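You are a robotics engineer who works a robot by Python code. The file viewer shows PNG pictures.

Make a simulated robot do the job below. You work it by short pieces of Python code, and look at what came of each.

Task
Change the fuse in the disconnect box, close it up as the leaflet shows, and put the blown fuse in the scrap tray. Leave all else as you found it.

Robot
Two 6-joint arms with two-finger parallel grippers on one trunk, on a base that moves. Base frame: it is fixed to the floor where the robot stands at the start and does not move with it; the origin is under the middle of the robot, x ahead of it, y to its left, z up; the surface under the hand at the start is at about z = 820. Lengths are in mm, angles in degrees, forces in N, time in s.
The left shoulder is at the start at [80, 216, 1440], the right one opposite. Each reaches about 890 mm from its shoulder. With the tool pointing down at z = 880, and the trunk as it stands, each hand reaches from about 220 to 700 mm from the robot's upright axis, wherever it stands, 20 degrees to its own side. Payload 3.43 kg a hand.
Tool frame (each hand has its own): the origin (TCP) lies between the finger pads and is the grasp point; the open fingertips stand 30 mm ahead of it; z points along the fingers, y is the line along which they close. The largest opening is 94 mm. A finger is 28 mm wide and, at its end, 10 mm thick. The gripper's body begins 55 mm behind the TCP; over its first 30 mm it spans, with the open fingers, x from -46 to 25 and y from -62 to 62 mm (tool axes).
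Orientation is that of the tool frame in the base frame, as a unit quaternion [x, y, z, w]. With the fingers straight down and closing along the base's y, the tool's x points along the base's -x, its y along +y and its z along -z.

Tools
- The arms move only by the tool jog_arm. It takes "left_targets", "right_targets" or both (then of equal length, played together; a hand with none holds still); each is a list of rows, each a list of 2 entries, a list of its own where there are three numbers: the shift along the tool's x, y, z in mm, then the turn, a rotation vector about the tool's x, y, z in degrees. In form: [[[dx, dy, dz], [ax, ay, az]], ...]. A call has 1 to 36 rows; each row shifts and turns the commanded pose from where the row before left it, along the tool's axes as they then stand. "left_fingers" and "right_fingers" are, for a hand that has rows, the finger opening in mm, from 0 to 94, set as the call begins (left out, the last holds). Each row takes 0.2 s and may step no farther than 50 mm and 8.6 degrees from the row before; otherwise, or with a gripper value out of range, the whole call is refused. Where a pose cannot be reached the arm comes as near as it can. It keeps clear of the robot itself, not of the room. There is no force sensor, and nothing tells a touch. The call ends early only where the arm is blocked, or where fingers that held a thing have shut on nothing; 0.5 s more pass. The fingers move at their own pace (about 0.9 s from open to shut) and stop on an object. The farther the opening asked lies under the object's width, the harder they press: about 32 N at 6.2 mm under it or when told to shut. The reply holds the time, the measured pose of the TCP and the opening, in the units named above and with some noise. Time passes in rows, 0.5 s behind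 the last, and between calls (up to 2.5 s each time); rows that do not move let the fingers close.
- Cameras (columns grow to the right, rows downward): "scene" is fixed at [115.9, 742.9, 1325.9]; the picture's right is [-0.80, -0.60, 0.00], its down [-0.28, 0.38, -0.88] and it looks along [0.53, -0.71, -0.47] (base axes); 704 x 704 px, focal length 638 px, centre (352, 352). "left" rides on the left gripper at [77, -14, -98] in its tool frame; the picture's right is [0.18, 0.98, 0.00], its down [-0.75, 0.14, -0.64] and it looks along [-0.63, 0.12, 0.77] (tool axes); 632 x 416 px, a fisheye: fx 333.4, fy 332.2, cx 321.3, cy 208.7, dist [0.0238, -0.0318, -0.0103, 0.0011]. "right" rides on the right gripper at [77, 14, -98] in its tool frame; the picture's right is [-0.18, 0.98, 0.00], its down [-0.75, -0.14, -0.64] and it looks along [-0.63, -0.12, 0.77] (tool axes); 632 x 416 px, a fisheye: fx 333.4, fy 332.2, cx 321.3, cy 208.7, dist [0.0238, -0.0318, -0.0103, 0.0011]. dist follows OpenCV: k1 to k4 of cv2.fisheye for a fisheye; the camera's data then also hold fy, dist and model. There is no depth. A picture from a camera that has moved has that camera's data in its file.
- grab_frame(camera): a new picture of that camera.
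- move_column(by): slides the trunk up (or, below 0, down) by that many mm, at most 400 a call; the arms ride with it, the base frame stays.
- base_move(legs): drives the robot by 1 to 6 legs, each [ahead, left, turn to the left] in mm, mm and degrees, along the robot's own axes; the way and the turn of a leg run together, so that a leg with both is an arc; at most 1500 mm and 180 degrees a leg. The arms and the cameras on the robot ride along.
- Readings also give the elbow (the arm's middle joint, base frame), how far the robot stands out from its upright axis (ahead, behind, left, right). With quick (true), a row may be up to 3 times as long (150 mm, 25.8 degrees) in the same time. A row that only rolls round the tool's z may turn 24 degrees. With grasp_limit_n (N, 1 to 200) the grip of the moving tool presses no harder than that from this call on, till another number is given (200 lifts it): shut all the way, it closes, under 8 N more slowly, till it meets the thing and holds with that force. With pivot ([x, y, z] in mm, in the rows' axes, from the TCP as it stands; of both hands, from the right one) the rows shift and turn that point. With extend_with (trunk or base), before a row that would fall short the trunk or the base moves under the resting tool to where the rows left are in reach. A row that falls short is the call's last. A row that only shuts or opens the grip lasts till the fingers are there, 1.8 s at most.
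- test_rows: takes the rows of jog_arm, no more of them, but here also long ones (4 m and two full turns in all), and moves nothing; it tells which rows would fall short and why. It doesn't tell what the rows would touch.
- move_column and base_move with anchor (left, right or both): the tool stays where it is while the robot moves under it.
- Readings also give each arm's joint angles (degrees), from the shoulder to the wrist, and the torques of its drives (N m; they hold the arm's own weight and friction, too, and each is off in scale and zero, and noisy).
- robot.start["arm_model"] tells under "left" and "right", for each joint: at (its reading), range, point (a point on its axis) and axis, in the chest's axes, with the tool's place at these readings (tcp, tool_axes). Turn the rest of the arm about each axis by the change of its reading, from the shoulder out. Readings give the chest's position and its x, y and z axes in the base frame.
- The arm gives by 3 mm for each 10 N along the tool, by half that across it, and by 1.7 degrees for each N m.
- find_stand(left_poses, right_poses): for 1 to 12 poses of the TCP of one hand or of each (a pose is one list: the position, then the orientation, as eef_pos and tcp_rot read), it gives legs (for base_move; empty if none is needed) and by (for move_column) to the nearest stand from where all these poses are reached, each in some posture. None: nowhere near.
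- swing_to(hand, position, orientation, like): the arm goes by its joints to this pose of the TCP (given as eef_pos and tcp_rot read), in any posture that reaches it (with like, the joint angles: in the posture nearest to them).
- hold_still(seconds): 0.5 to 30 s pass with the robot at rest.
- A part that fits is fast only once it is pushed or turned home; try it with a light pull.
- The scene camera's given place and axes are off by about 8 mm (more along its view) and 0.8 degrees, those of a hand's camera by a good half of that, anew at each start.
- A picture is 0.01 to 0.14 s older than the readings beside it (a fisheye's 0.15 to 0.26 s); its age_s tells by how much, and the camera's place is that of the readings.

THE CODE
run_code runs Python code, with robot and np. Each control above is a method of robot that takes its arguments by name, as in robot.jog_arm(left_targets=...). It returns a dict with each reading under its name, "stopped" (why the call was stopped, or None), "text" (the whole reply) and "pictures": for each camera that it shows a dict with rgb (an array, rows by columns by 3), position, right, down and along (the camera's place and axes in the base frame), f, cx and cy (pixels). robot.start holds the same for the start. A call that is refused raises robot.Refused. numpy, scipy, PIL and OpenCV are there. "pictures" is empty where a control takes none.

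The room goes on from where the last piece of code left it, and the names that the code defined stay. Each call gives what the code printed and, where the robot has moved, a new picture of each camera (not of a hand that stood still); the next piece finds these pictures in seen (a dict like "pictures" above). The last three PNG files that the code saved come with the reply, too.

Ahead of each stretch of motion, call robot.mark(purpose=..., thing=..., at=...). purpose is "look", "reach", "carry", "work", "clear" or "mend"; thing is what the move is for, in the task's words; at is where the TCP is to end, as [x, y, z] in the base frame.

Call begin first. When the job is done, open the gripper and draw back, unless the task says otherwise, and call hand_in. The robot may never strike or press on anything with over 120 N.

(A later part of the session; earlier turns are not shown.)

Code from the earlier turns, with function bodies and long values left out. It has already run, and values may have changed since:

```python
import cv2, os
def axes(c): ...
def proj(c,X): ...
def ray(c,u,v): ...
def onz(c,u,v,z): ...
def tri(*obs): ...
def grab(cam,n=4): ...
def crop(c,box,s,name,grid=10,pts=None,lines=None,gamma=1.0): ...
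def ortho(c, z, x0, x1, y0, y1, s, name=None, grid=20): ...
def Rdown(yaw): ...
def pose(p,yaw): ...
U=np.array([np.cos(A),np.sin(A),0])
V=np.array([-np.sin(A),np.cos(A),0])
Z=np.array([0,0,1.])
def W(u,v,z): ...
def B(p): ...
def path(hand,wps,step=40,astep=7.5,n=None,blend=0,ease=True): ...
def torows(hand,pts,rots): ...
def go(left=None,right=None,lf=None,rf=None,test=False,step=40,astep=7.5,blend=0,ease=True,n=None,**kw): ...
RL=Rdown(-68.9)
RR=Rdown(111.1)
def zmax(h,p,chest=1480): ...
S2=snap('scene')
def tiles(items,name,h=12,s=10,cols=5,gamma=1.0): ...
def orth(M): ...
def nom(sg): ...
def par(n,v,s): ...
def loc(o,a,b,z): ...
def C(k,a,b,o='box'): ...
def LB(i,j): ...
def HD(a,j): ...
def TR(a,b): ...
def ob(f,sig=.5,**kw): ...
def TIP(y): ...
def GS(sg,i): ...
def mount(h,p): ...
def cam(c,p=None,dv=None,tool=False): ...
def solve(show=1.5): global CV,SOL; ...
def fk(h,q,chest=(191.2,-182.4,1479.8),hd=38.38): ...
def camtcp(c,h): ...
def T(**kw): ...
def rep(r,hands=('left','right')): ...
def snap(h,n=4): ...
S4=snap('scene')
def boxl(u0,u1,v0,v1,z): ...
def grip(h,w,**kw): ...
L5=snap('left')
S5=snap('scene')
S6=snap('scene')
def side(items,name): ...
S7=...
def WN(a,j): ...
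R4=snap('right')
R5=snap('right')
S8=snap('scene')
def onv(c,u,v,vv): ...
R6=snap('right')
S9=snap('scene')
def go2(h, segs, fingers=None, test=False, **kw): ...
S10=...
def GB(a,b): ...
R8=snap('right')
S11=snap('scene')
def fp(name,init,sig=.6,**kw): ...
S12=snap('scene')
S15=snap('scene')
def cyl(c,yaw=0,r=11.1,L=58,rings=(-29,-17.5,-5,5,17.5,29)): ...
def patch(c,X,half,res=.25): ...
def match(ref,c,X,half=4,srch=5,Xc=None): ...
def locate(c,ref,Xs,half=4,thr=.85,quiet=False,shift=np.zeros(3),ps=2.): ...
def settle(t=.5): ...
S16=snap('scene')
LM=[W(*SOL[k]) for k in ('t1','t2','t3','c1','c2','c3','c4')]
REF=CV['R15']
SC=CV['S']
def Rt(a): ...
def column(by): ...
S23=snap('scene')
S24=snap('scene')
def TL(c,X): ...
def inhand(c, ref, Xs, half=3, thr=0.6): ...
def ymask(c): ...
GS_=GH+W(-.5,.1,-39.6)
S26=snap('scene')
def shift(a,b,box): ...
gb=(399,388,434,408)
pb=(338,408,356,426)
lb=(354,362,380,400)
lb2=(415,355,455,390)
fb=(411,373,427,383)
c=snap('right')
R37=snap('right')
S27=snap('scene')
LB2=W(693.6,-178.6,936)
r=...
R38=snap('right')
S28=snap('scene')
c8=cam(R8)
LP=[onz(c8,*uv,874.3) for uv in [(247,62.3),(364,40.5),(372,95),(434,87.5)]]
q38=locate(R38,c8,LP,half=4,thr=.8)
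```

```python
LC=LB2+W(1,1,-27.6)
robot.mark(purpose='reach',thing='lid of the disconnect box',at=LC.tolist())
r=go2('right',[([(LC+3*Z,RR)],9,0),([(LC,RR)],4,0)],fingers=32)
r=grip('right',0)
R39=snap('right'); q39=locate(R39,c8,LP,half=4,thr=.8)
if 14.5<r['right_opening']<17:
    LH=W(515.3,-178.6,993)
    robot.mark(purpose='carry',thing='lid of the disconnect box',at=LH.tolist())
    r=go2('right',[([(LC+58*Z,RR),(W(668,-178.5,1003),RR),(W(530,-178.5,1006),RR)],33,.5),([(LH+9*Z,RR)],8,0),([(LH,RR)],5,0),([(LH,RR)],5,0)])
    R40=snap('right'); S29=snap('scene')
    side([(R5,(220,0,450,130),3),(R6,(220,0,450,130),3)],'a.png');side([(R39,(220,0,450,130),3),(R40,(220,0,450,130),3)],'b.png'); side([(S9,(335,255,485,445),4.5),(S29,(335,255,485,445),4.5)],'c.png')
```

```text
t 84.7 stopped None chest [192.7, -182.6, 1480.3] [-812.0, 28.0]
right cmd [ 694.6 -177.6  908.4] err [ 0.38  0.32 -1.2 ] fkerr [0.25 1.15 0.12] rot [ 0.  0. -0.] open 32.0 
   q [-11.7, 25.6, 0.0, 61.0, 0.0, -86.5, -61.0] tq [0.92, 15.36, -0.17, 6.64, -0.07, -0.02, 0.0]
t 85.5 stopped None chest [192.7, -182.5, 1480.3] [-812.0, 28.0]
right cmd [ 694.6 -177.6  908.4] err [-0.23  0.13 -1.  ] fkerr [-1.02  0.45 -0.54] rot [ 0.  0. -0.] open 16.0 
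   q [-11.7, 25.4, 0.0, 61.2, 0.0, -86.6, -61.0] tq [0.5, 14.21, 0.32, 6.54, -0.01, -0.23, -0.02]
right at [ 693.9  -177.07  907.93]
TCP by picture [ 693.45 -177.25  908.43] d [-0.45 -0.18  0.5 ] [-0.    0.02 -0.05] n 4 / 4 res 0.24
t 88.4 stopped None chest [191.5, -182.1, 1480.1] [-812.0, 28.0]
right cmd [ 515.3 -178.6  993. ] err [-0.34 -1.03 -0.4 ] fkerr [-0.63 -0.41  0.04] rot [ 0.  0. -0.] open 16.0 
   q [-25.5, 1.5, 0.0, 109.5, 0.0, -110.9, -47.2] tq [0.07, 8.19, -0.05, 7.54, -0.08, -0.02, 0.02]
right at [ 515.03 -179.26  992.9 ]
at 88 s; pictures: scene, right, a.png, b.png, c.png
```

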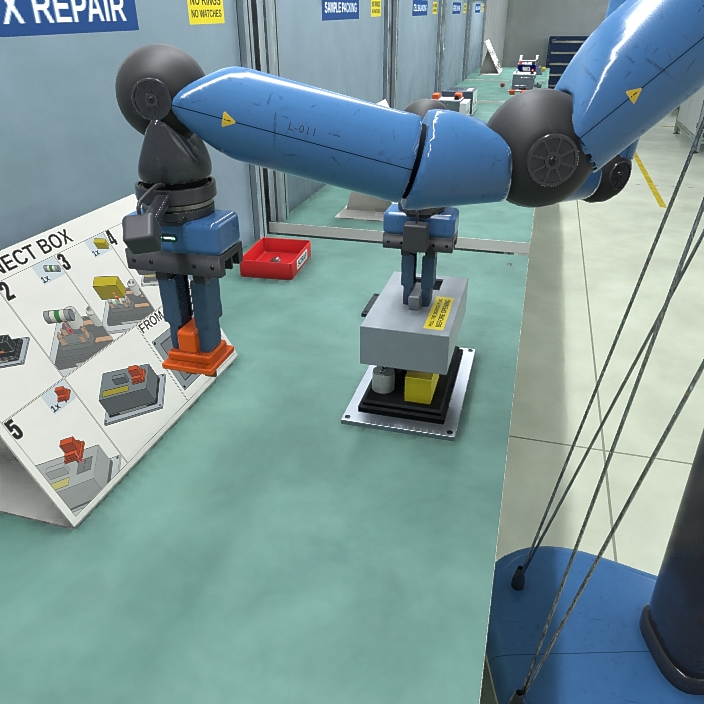

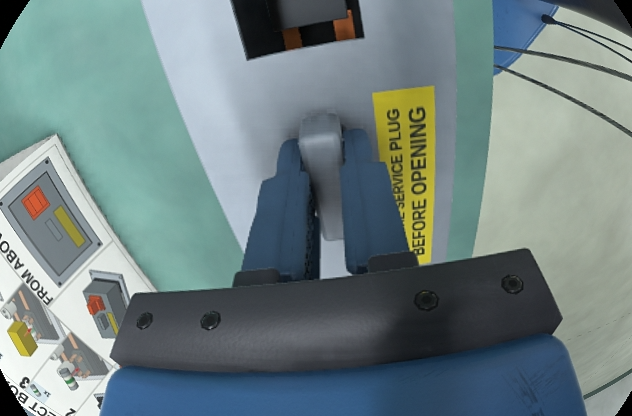

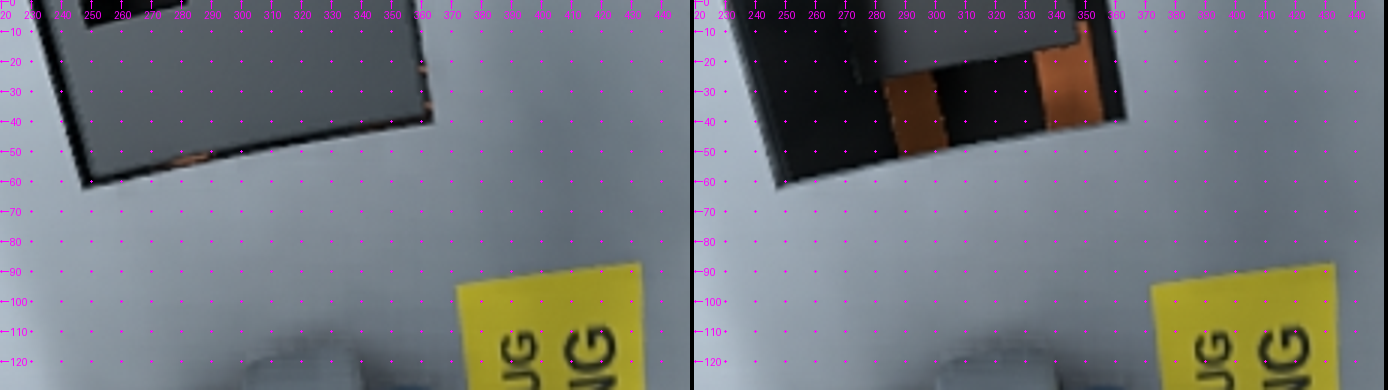

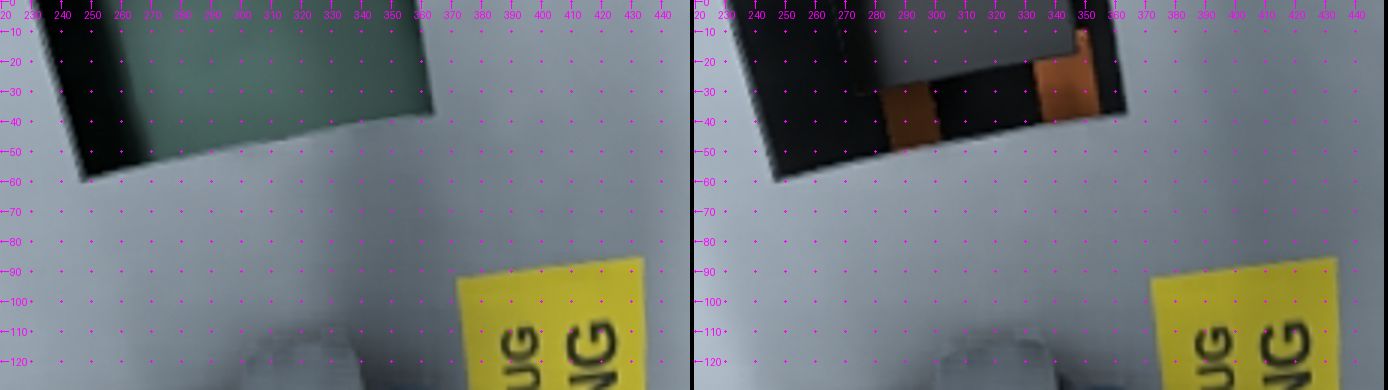

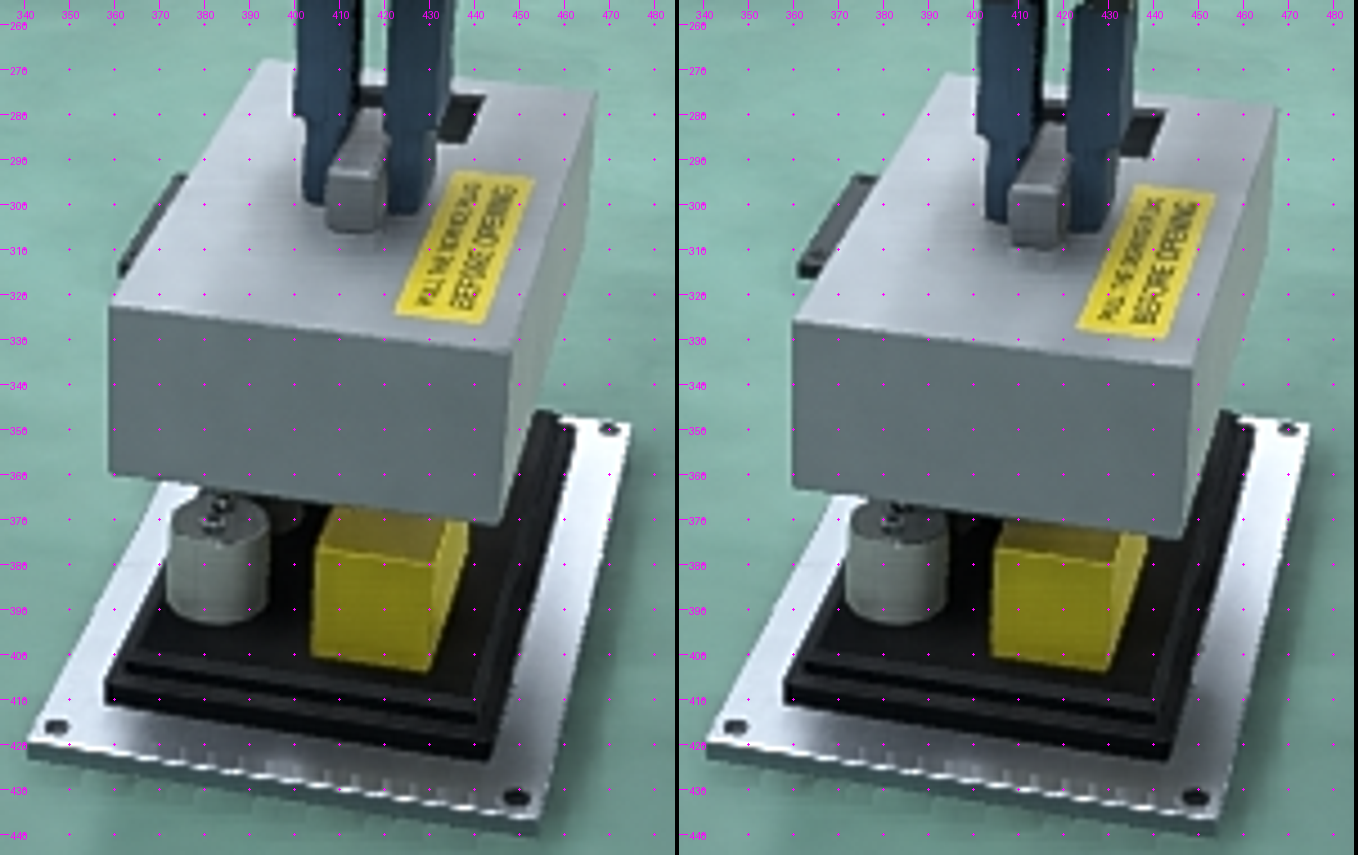

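```python
LM2=LH+W(.5,1.6,-53)
robot.mark(purpose='carry',thing='lid of the disconnect box',at=LM2.tolist())
r=go2('right',[([(LM2+40*Z,RR)],7,0),([(LM2+3*Z,RR)],8,0),([(LM2,RR)],4,0),([(LM2,RR)],4,0)])
R41=snap('right'); S30=snap('scene')
side([(R4,(235,0,380,75),5,dict(grid=5)),(R41,(235,0,380,75),5,dict(grid=5))],'a.png'); side([(S7,(335,295,485,445),4.5),(S30,(335,295,485,445),4.5)],'b.png')
tiles([(R4,250,57),(R4,362,36),(R5,250,59),(R5,362,38),(R41,252,56),(R41,361,35)],'c.png',h=12,s=14,cols=2,gamma=.7)
```

```text
t 90.3 stopped None chest [191.4, -182.1, 1480.1] [-812.0, 28.0]
right cmd [ 515.8 -177.   940. ] err [ 0.28 -1.67  0.8 ] fkerr [ 0.4  -1.46  0.56] rot [ 0.  0. -0.] open 16.0 
   q [-25.4, 0.4, 0.0, 101.2, 0.0, -101.6, -47.3] tq [0.2, 7.75, -0.33, 7.55, -0.13, -0.02, 0.03]
right at [ 516.33 -178.07  940.63]
at 90 s; pictures: scene, right, b.png, t.png, c.png
```

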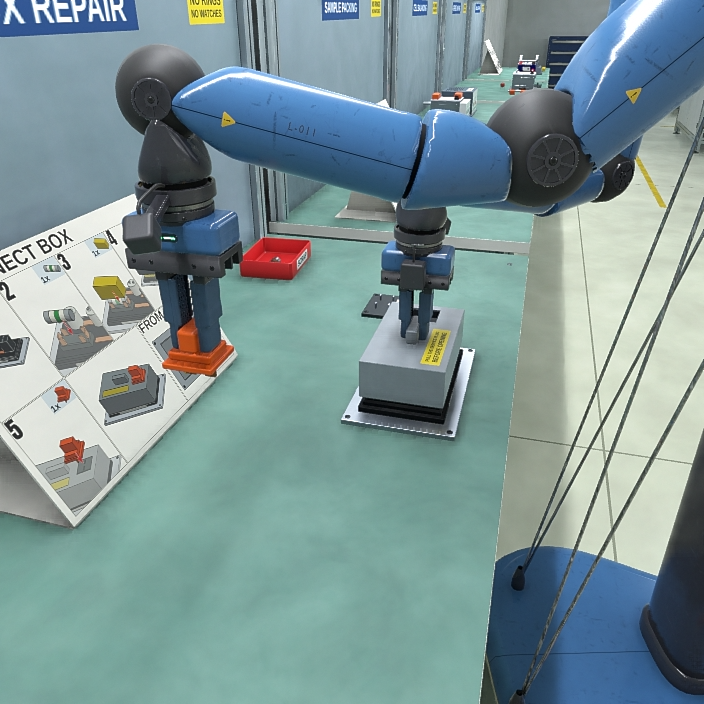

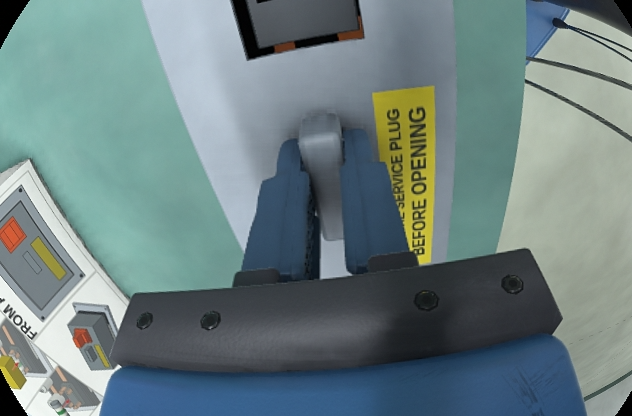

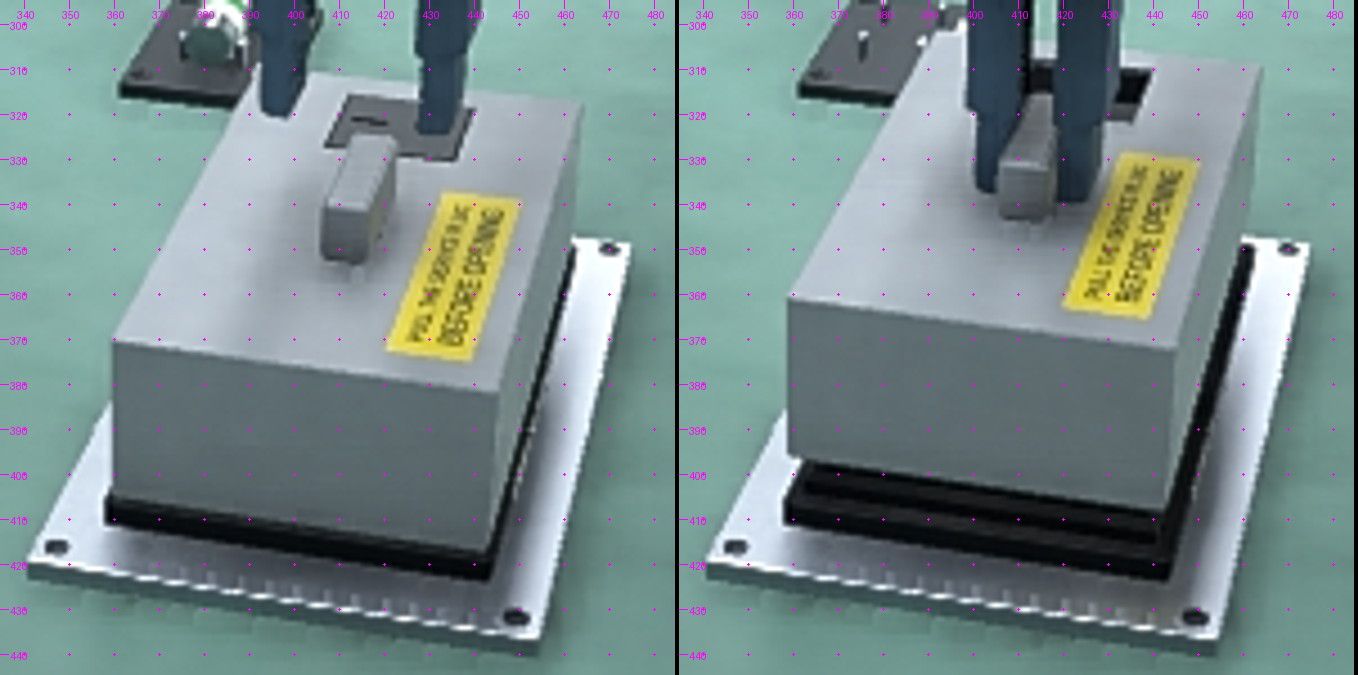

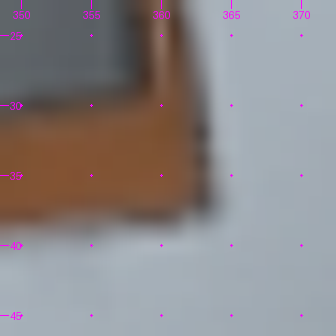

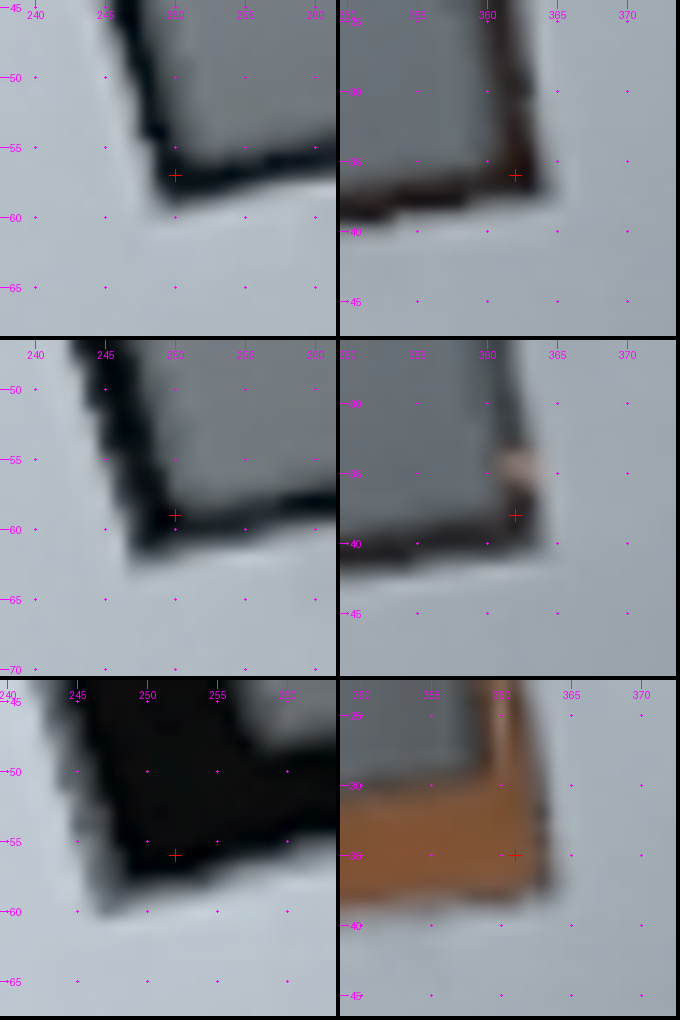

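```python
def off(c,sock,win,dz):
    c=cam(c); zt=c['cmd'][0][2]-34.3
    s=np.array([B(onz(c,*uv,zt-dz)) for uv in sock]); w=np.array([B(onz(c,*uv,zt)) for uv in win]); print((w-s).mean(0),'widths',s[0,0]-s[1,0],w[0,0]-w[1,0],'skew',(w-s)[:,1])
off(R4,[(250.7,56.2),(361.5,34.8)],[(248.5,59.6),(364.4,37.8)],0)
off(R5,[(249.8,58.6),(361.3,38.2)],[(246.7,62.5),(364,41)],0)
off(R41,[(257.3,48.3),(359,29.3)],[(246,60.3),(364.5,38)],13.6)
print(onv(SC,444.8,372.3,-82.5),onv(SC,358.5,360.7,-82.5),onv(SC,445.2,381.7,-82),onv(SC,359.4,370.3,-82))
```

```text
[0.16 1.25 0.  ] widths 43.52453852975299 45.680226556993205 skew [1.15 1.36]
[0.39 1.27 0.  ] widths 43.85113673290016 46.36337277758679 skew [1.27 1.27]
[ 1.02  1.41 13.6 ] widths 43.66703966300241 46.772434194715345 skew [1.39 1.43]
[457.93 -82.5  905.7 ] [575.85 -82.5  906.61] [456.49 -82.   891.78] [574.49 -82.   892.01]
at 90 s; pictures: none, as the robot has not moved
```

```python
LS=LM2+W(-1.1,0,-13.4)
robot.mark(purpose='work',thing='lid of the disconnect box',at=LS.tolist())
r=go2('right',[([(LS+10.5*Z,RR)],3,0),([(LS-7*Z,RR)],3,0),([(LS-7*Z,RR)],4,0)])
R42=snap('right'); S31=snap('scene'); print(shift(S7,S31,lb),shift(S7,S31,lb2))
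side([(R5,(235,0,380,75),5,dict(grid=5)),(R42,(235,0,380,75),5,dict(grid=5))],'a.png'); side([(S8,(335,295,485,445),4.5),(S31,(335,295,485,445),4.5)],'b.png')
```

```text
t 92.3 stopped None chest [191.3, -183.9, 1481.1] [-812.0, 28.0]
right cmd [ 514.7 -177.   919.6] err [ 1.05 -0.58  7.1 ] fkerr [1.15 0.28 6.48] rot [-0.03 -0.16 -0.  ] open 16.0 
   q [-25.7, 0.4, 0.0, 98.6, -0.1, -99.0, -47.1] tq [0.5, 2.27, -0.16, 3.13, 0.28, 0.62, -0.12]
right at [ 515.67 -176.88  925.96]
(array([ 0.18, -0.03], dtype=float32), 0.999) (array([0.15, 0.25], dtype=float32), 0.933)
at 92 s; pictures: scene, right, a.png, b.png
```

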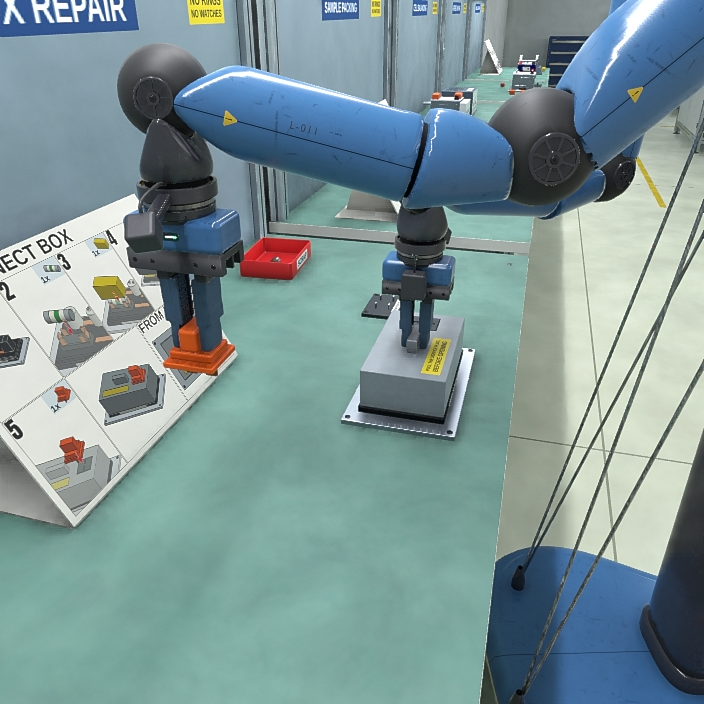

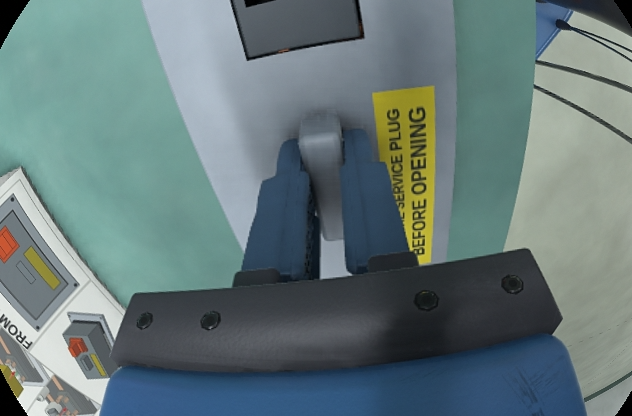

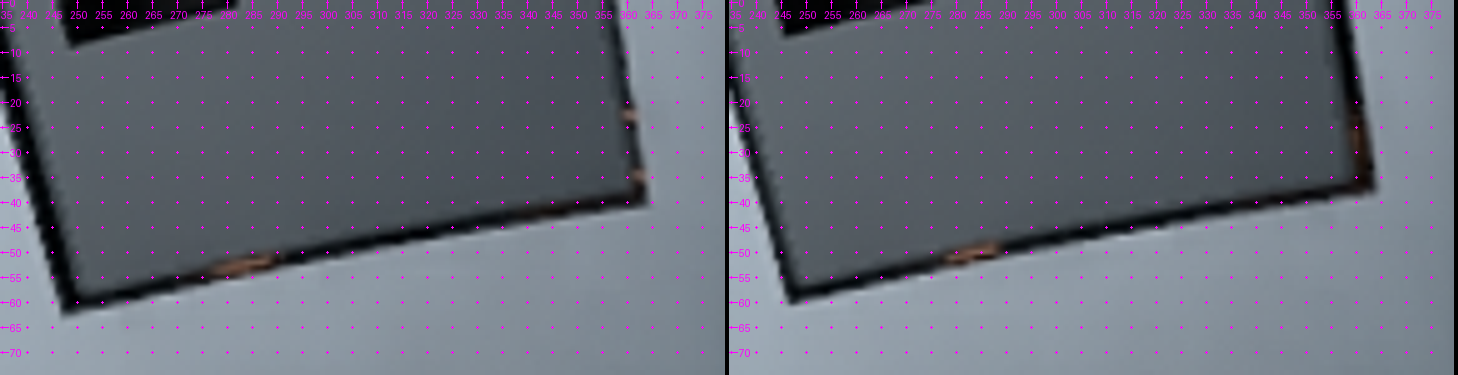

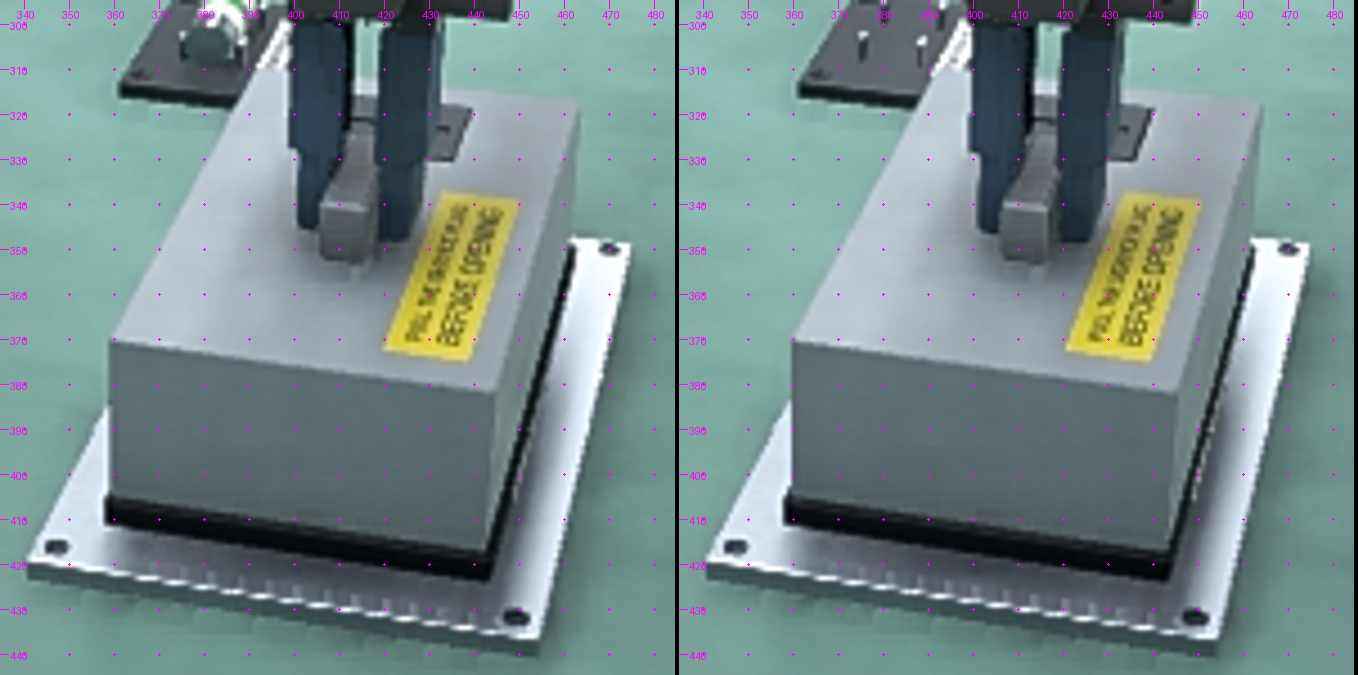

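```python
robot.mark(purpose='work',thing='lid of the disconnect box',at=LS.tolist())
r=go2('right',[([(LS+2.2*Z+.4*U,RR)],2.4,0)]); r=settle(); rep(r,['right'])
R43=snap('right'); S32=snap('scene'); print(shift(S7,S32,lb),shift(S31,S32,lb),shift(S31,S32,lb2))
side([(R42,(235,0,380,75),5,dict(grid=5)),(R43,(235,0,380,75),5,dict(grid=5))],'a.png')
```

```text
t 93.4 stopped None chest [191.8, -182.2, 1479.7] [-812.0, 28.0]
right cmd [ 515.1 -177.   928.8] err [ 0.72 -1.24 -1.1 ] fkerr [-0.09 -0.86 -0.07] rot [ 0.  0. -0.] open 16.0 
   q [-25.6, 0.2, 0.0, 99.3, 0.0, -99.5, -47.1] tq [1.16, 9.11, -0.18, 7.23, 0.02, -0.2, -0.08]
t 93.9 stopped None chest [191.8, -182.2, 1479.8] [-812.0, 28.0]
right cmd [ 515.1 -177.   928.8] err [ 0.94 -1.22 -1.  ] fkerr [-0.09 -0.86 -0.07] rot [ 0.  0. -0.] open 16.0 
   q [-25.6, 0.2, 0.0, 99.3, 0.0, -99.5, -47.1] tq [1.04, 8.98, -0.34, 7.38, -0.07, -0.08, 0.01]
right at [ 515.11 -177.77  928.62]
(array([ 0.29, -1.16], dtype=float32), 0.992) (array([ 0.13, -1.1 ], dtype=float32), 0.99) (array([ 0.15, -1.3 ], dtype=float32), 0.963)
at 94 s; pictures: scene, a.png
```

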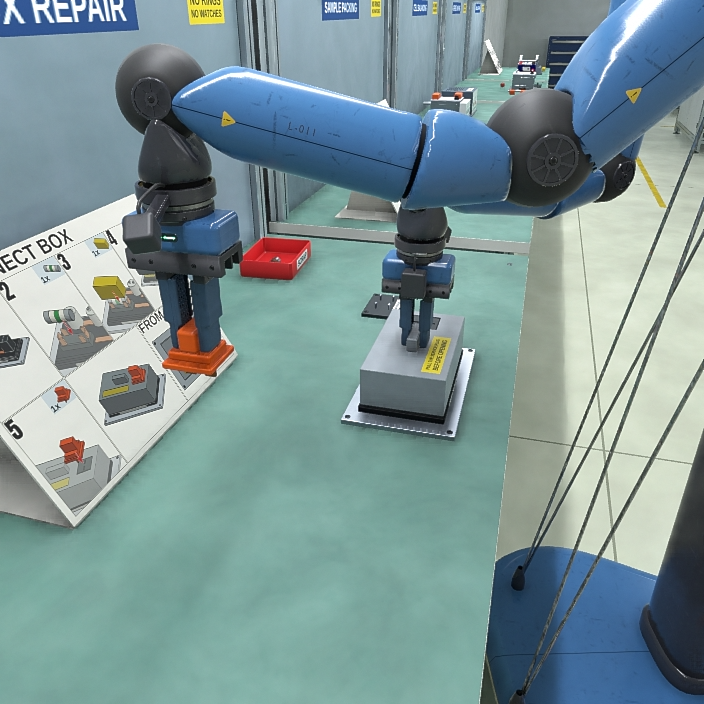

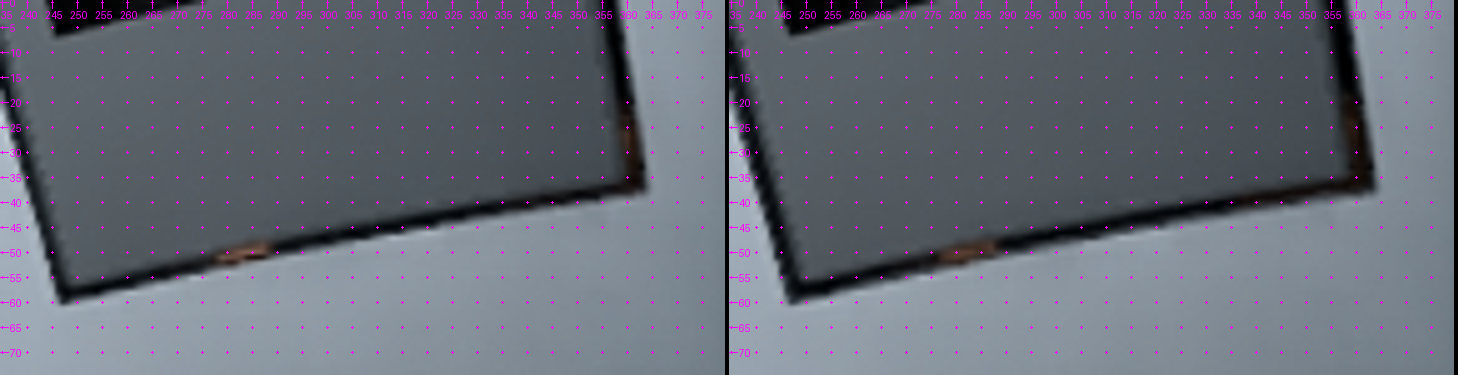

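```python
LS=W(515.4,-176.9,926.6)
robot.mark(purpose='work',thing='lid of the disconnect box',at=LS.tolist())
r=go2('right',[([(LS+18*Z,RR)],5.5,0),([(LS+6*Z,RR)],4,0),([(LS-11*Z,RR)],2.9,0),([(LS-11*Z,RR)],4,0),([(LS-11*Z,RR)],4,0)])
R44=snap('right'); S33=snap('scene'); print(shift(S7,S33,lb),shift(S31,S33,lb),shift(S31,S33,lb2))
side([(R42,(235,0,380,75),5,dict(grid=5)),(R44,(235,0,380,75),5,dict(grid=5))],'a.png')
```

```text
t 96.8 stopped None chest [191.0, -183.5, 1479.9] [-812.0, 28.0]
right cmd [ 515.4 -176.9  915.6] err [-0.2 -1.  10.5] fkerr [1.11 0.43 9.99] rot [-0.03 -0.16 -0.  ] open 16.0 
   q [-25.6, 0.5, 0.0, 98.4, 0.0, -98.9, -47.1] tq [-0.07, 2.1, -0.76, 0.77, 0.62, 0.59, -0.09]
right at [ 516.24 -176.8   925.65]
(array([-0.23,  0.24], dtype=float32), 0.995) (array([-0.34,  0.3 ], dtype=float32), 0.989) (array([-0.36,  0.14], dtype=float32), 0.954)
at 97 s; pictures: scene, a.png
```

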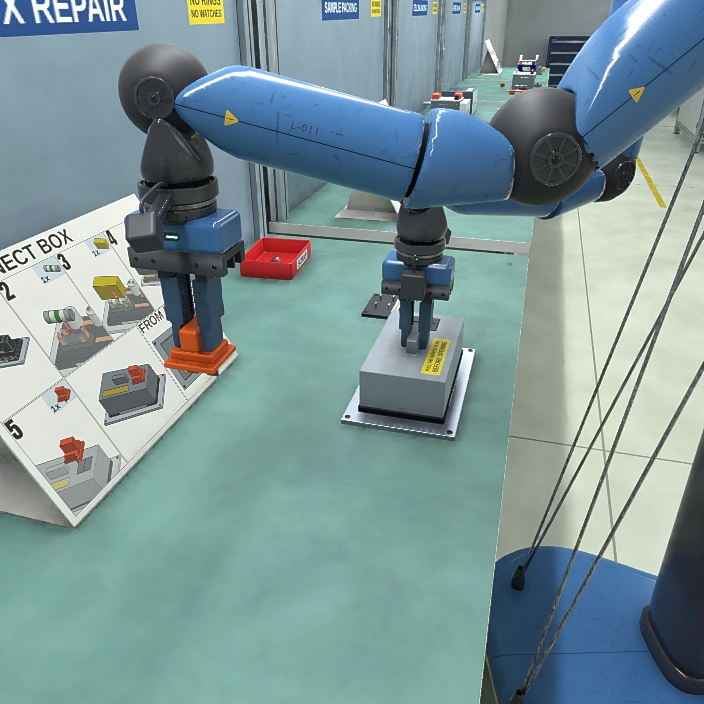

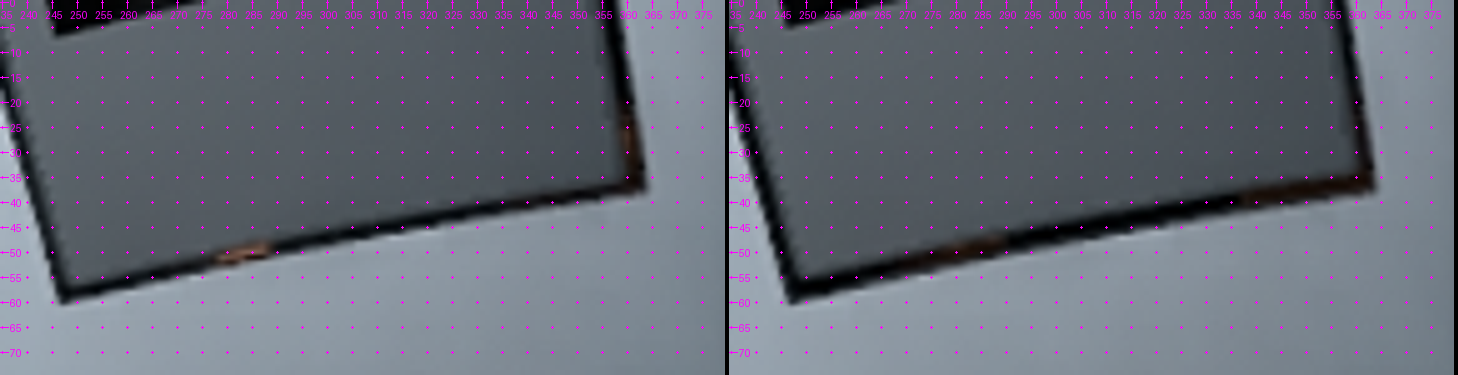

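```python
r=go2('right',[([(LS-1.5*Z+.3*U+.3*V,RR)],2.4,0),([(LS+1.5*Z+.3*U+.3*V,RR)],1,0)]); r=settle(); rep(r,['right'])
R45=snap('right'); S34=snap('scene'); print(shift(S7,S34,lb),shift(S33,S34,lb),shift(S33,S34,lb2))
side([(R44,(235,0,380,75),5,dict(grid=5)),(R45,(235,0,380,75),5,dict(grid=5))],'a.png')
```

```text
t 98.5 stopped None chest [192.4, -181.8, 1480.5] [-812.0, 28.0]
right cmd [ 515.7 -176.6  928.1] err [ 0.68 -0.47  0.5 ] fkerr [-0.2  -0.81  0.14] rot [ 0.  0. -0.] open 16.0 
   q [-25.6, 0.3, 0.0, 99.1, 0.0, -99.4, -47.1] tq [0.65, 9.42, 0.03, 7.86, -0.08, -0.13, -0.06]
t 99.0 stopped None chest [192.4, -181.7, 1480.6] [-812.0, 28.0]
right cmd [ 515.7 -176.6  928.1] err [ 0.84 -0.32  0.6 ] fkerr [-0.2  -0.81  0.14] rot [ 0.  0. -0.] open 16.0 
   q [-25.6, 0.3, 0.0, 99.1, 0.0, -99.4, -47.1] tq [0.81, 8.53, 0.03, 7.31, -0.17, -0.04, -0.02]
right at [ 516.   -177.34  928.1 ]
(array([-0.09, -0.69], dtype=float32), 0.99) (array([ 0.11, -0.88], dtype=float32), 0.994) (array([ 0.13, -1.13], dtype=float32), 0.982)
at 99 s; pictures: scene, a.png
```

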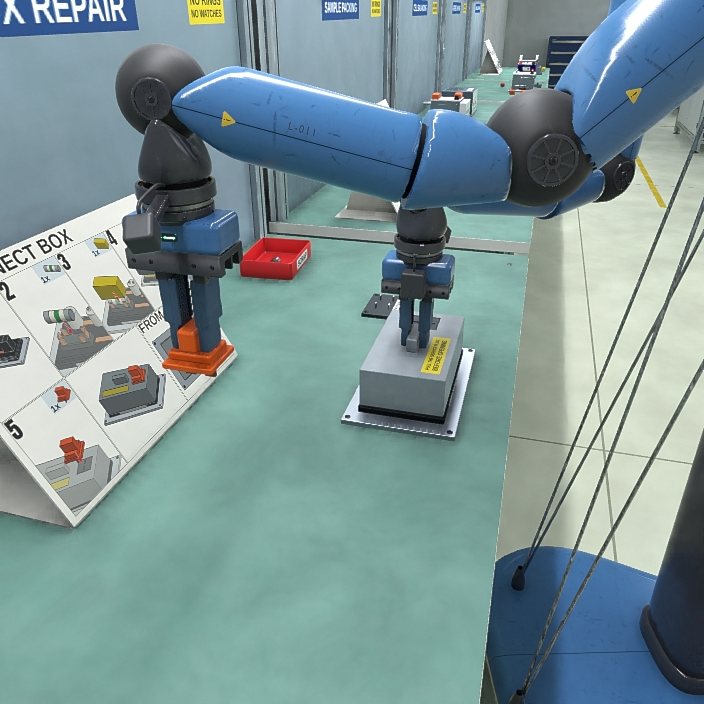

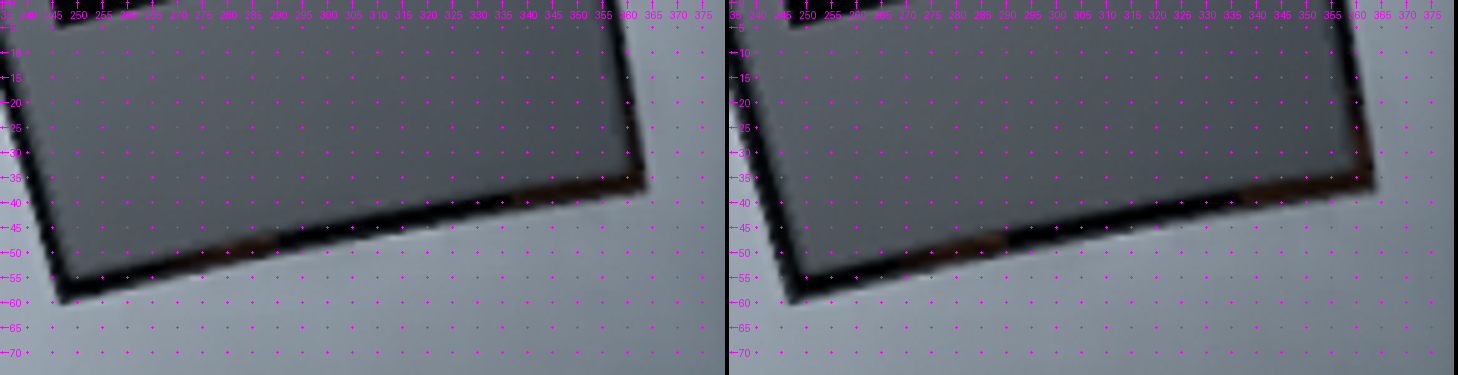

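```python
robot.mark(purpose='carry',thing='lid of the disconnect box',at=LS.tolist())
LE=LS+W(.1,-.3,-3.5)
r=go2('right',[([(LE,RR)],1.8,0),([(LE,RR)],2,0)])
robot.mark(purpose='clear',thing='lid of the disconnect box',at=(LS+40*Z).tolist())
r=grip('right',44)
R46=snap('right'); S35=snap('scene'); print('lid',shift(S7,S35,lb),shift(S7,S35,lb2))
side([(R4,(235,0,380,75),5,dict(grid=5)),(R46,(235,0,380,75),5,dict(grid=5))],'a.png')
PH=W(516.3,-252.2,980)
wr=[(LS+45*Z,RR),(W(525,-260,992),RR),(W(545,-460,992),RR)]; wl=[(W(535,-225,1022),RL),(PH+10*Z,RL)]
t=go(left=wl,right=wr,test=True,blend=.5)
```

```text
t 99.9 stopped None chest [191.3, -182.8, 1479.6] [-812.0, 28.0]
right cmd [ 515.5 -177.2  923.1] err [ 0.59 -0.61  3.4 ] fkerr [-0.39 -0.58  2.84] rot [ 0.  0. -0.] open 16.0 
   q [-25.6, 0.2, 0.0, 98.8, 0.0, -99.0, -47.1] tq [1.28, 5.33, 0.01, 5.5, -0.16, -0.16, -0.02]
t 100.7 stopped None chest [191.2, -182.0, 1479.9] [-812.0, 28.0]
right cmd [ 515.5 -177.2  923.1] err [ 1.46 -0.3   3.9 ] fkerr [0.39 0.53 3.47] rot [-0.03 -0.16 -0.  ] open 42.9 
   q [-25.7, 0.3, 0.0, 98.8, -0.1, -98.9, -47.1] tq [0.25, 4.59, -0.12, 5.32, 0.51, -0.38, -0.02]
right at [ 516.13 -176.81  926.51]
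lid (array([0.24, 0.19], dtype=float32), 0.994) (array([0.24, 0.41], dtype=float32), 0.941)
13 every row is in reach
at 101 s; pictures: scene, right, a.png
```

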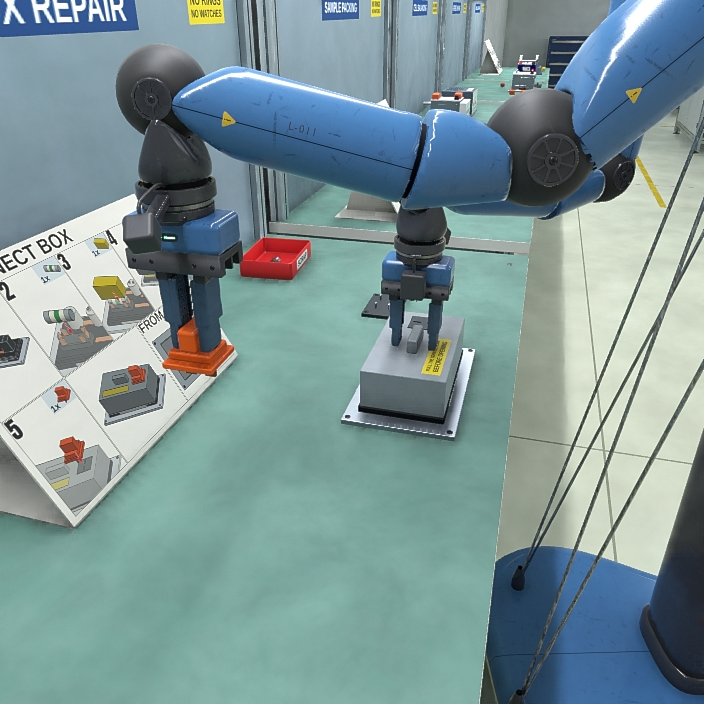

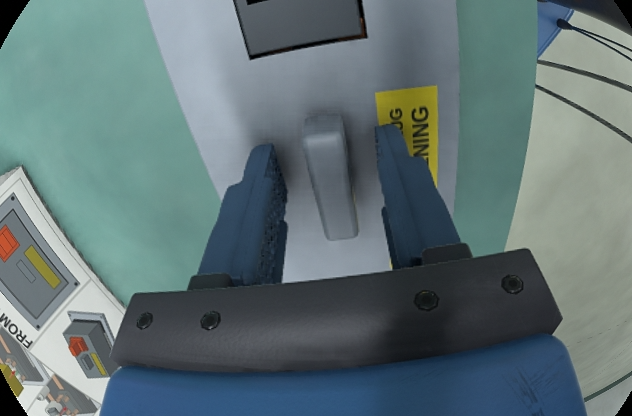

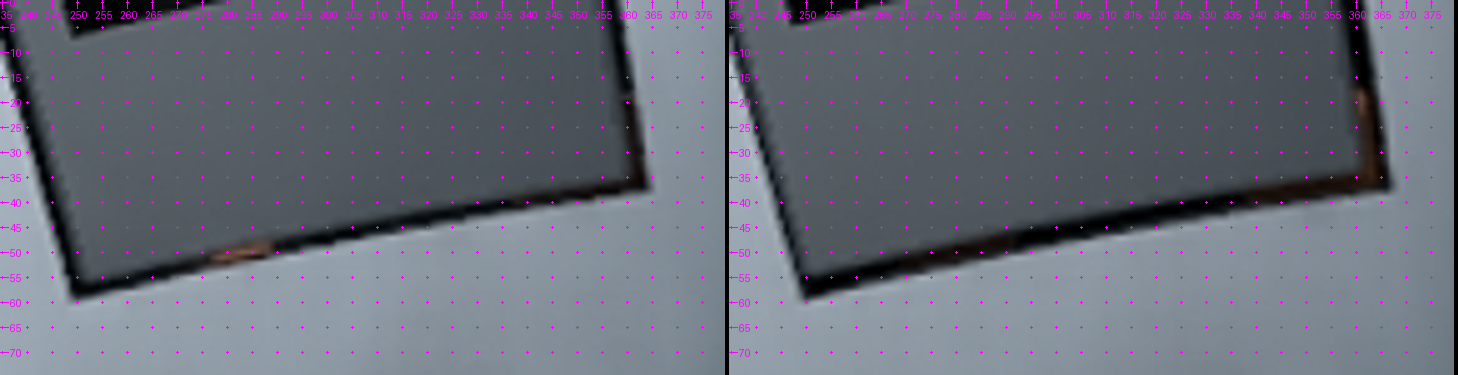

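```python
robot.mark(purpose='carry',thing='service plug',at=W(516.3,-252.2,973).tolist())
r=go(left=wl,right=wr,blend=.5)
PH=W(516.3,-252.2,973)
r=go2('left',[([(PH,RL)],6,0),([(PH,RL)],6,0)])
L10=snap('left'); S36=snap('scene'); print('lid',shift(S7,S36,lb),shift(S7,S36,lb2))
side([(L5,(220,0,410,230),3.5),(L10,(220,0,410,230),3.5)],'a.png'); side([(S6,(390,270,460,345),9),(S36,(390,270,460,345),9)],'b.png')
```

```text
t 103.8 stopped None chest [190.8, -182.4, 1479.9] [-812.0, 28.0]
left cmd [ 516.3 -252.2  990. ] err [ 1.13 -2.98 -4.1 ] fkerr [-0.19 -2.34 -3.8 ] rot [-0.09 -0.06  0.09] open 19.3 
   q [-49.3, 17.6, 0.0, 87.2, 0.1, -104.7, -57.9] tq [-0.2, 15.05, 0.12, 7.27, 0.1, 0.02, 0.05]
right cmd [ 545. -460.  992.] err [ 0.45 -1.18 -0.6 ] fkerr [-0.41 -0.91 -0.56] rot [ 0.16 -0.03 -0.  ] open 43.7 
   q [25.1, -8.2, 0.0, 119.4, 0.1, -111.2, -97.8] tq [0.11, 5.2, 0.13, 7.32, -0.09, 0.04, 0.03]
t 105.0 stopped None chest [190.8, -182.5, 1479.9] [-812.0, 28.0]
left cmd [ 516.3 -252.2  973. ] err [ 0.54 -2.   -3.1 ] fkerr [-0.61 -2.08 -3.32] rot [-0.12 -0.22  0.09] open 19.3 
   q [-49.3, 17.2, 0.0, 84.8, 0.1, -101.9, -57.9] tq [0.04, 15.22, -0.23, 7.95, -0.01, -0.01, -0.01]
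left at [ 515.89 -254.24  969.58]
lid (array([0.23, 0.26], dtype=float32), 0.995) (array([0.24, 0.36], dtype=float32), 0.938)
at 105 s; pictures: scene, right, left, a.png, b.png
```

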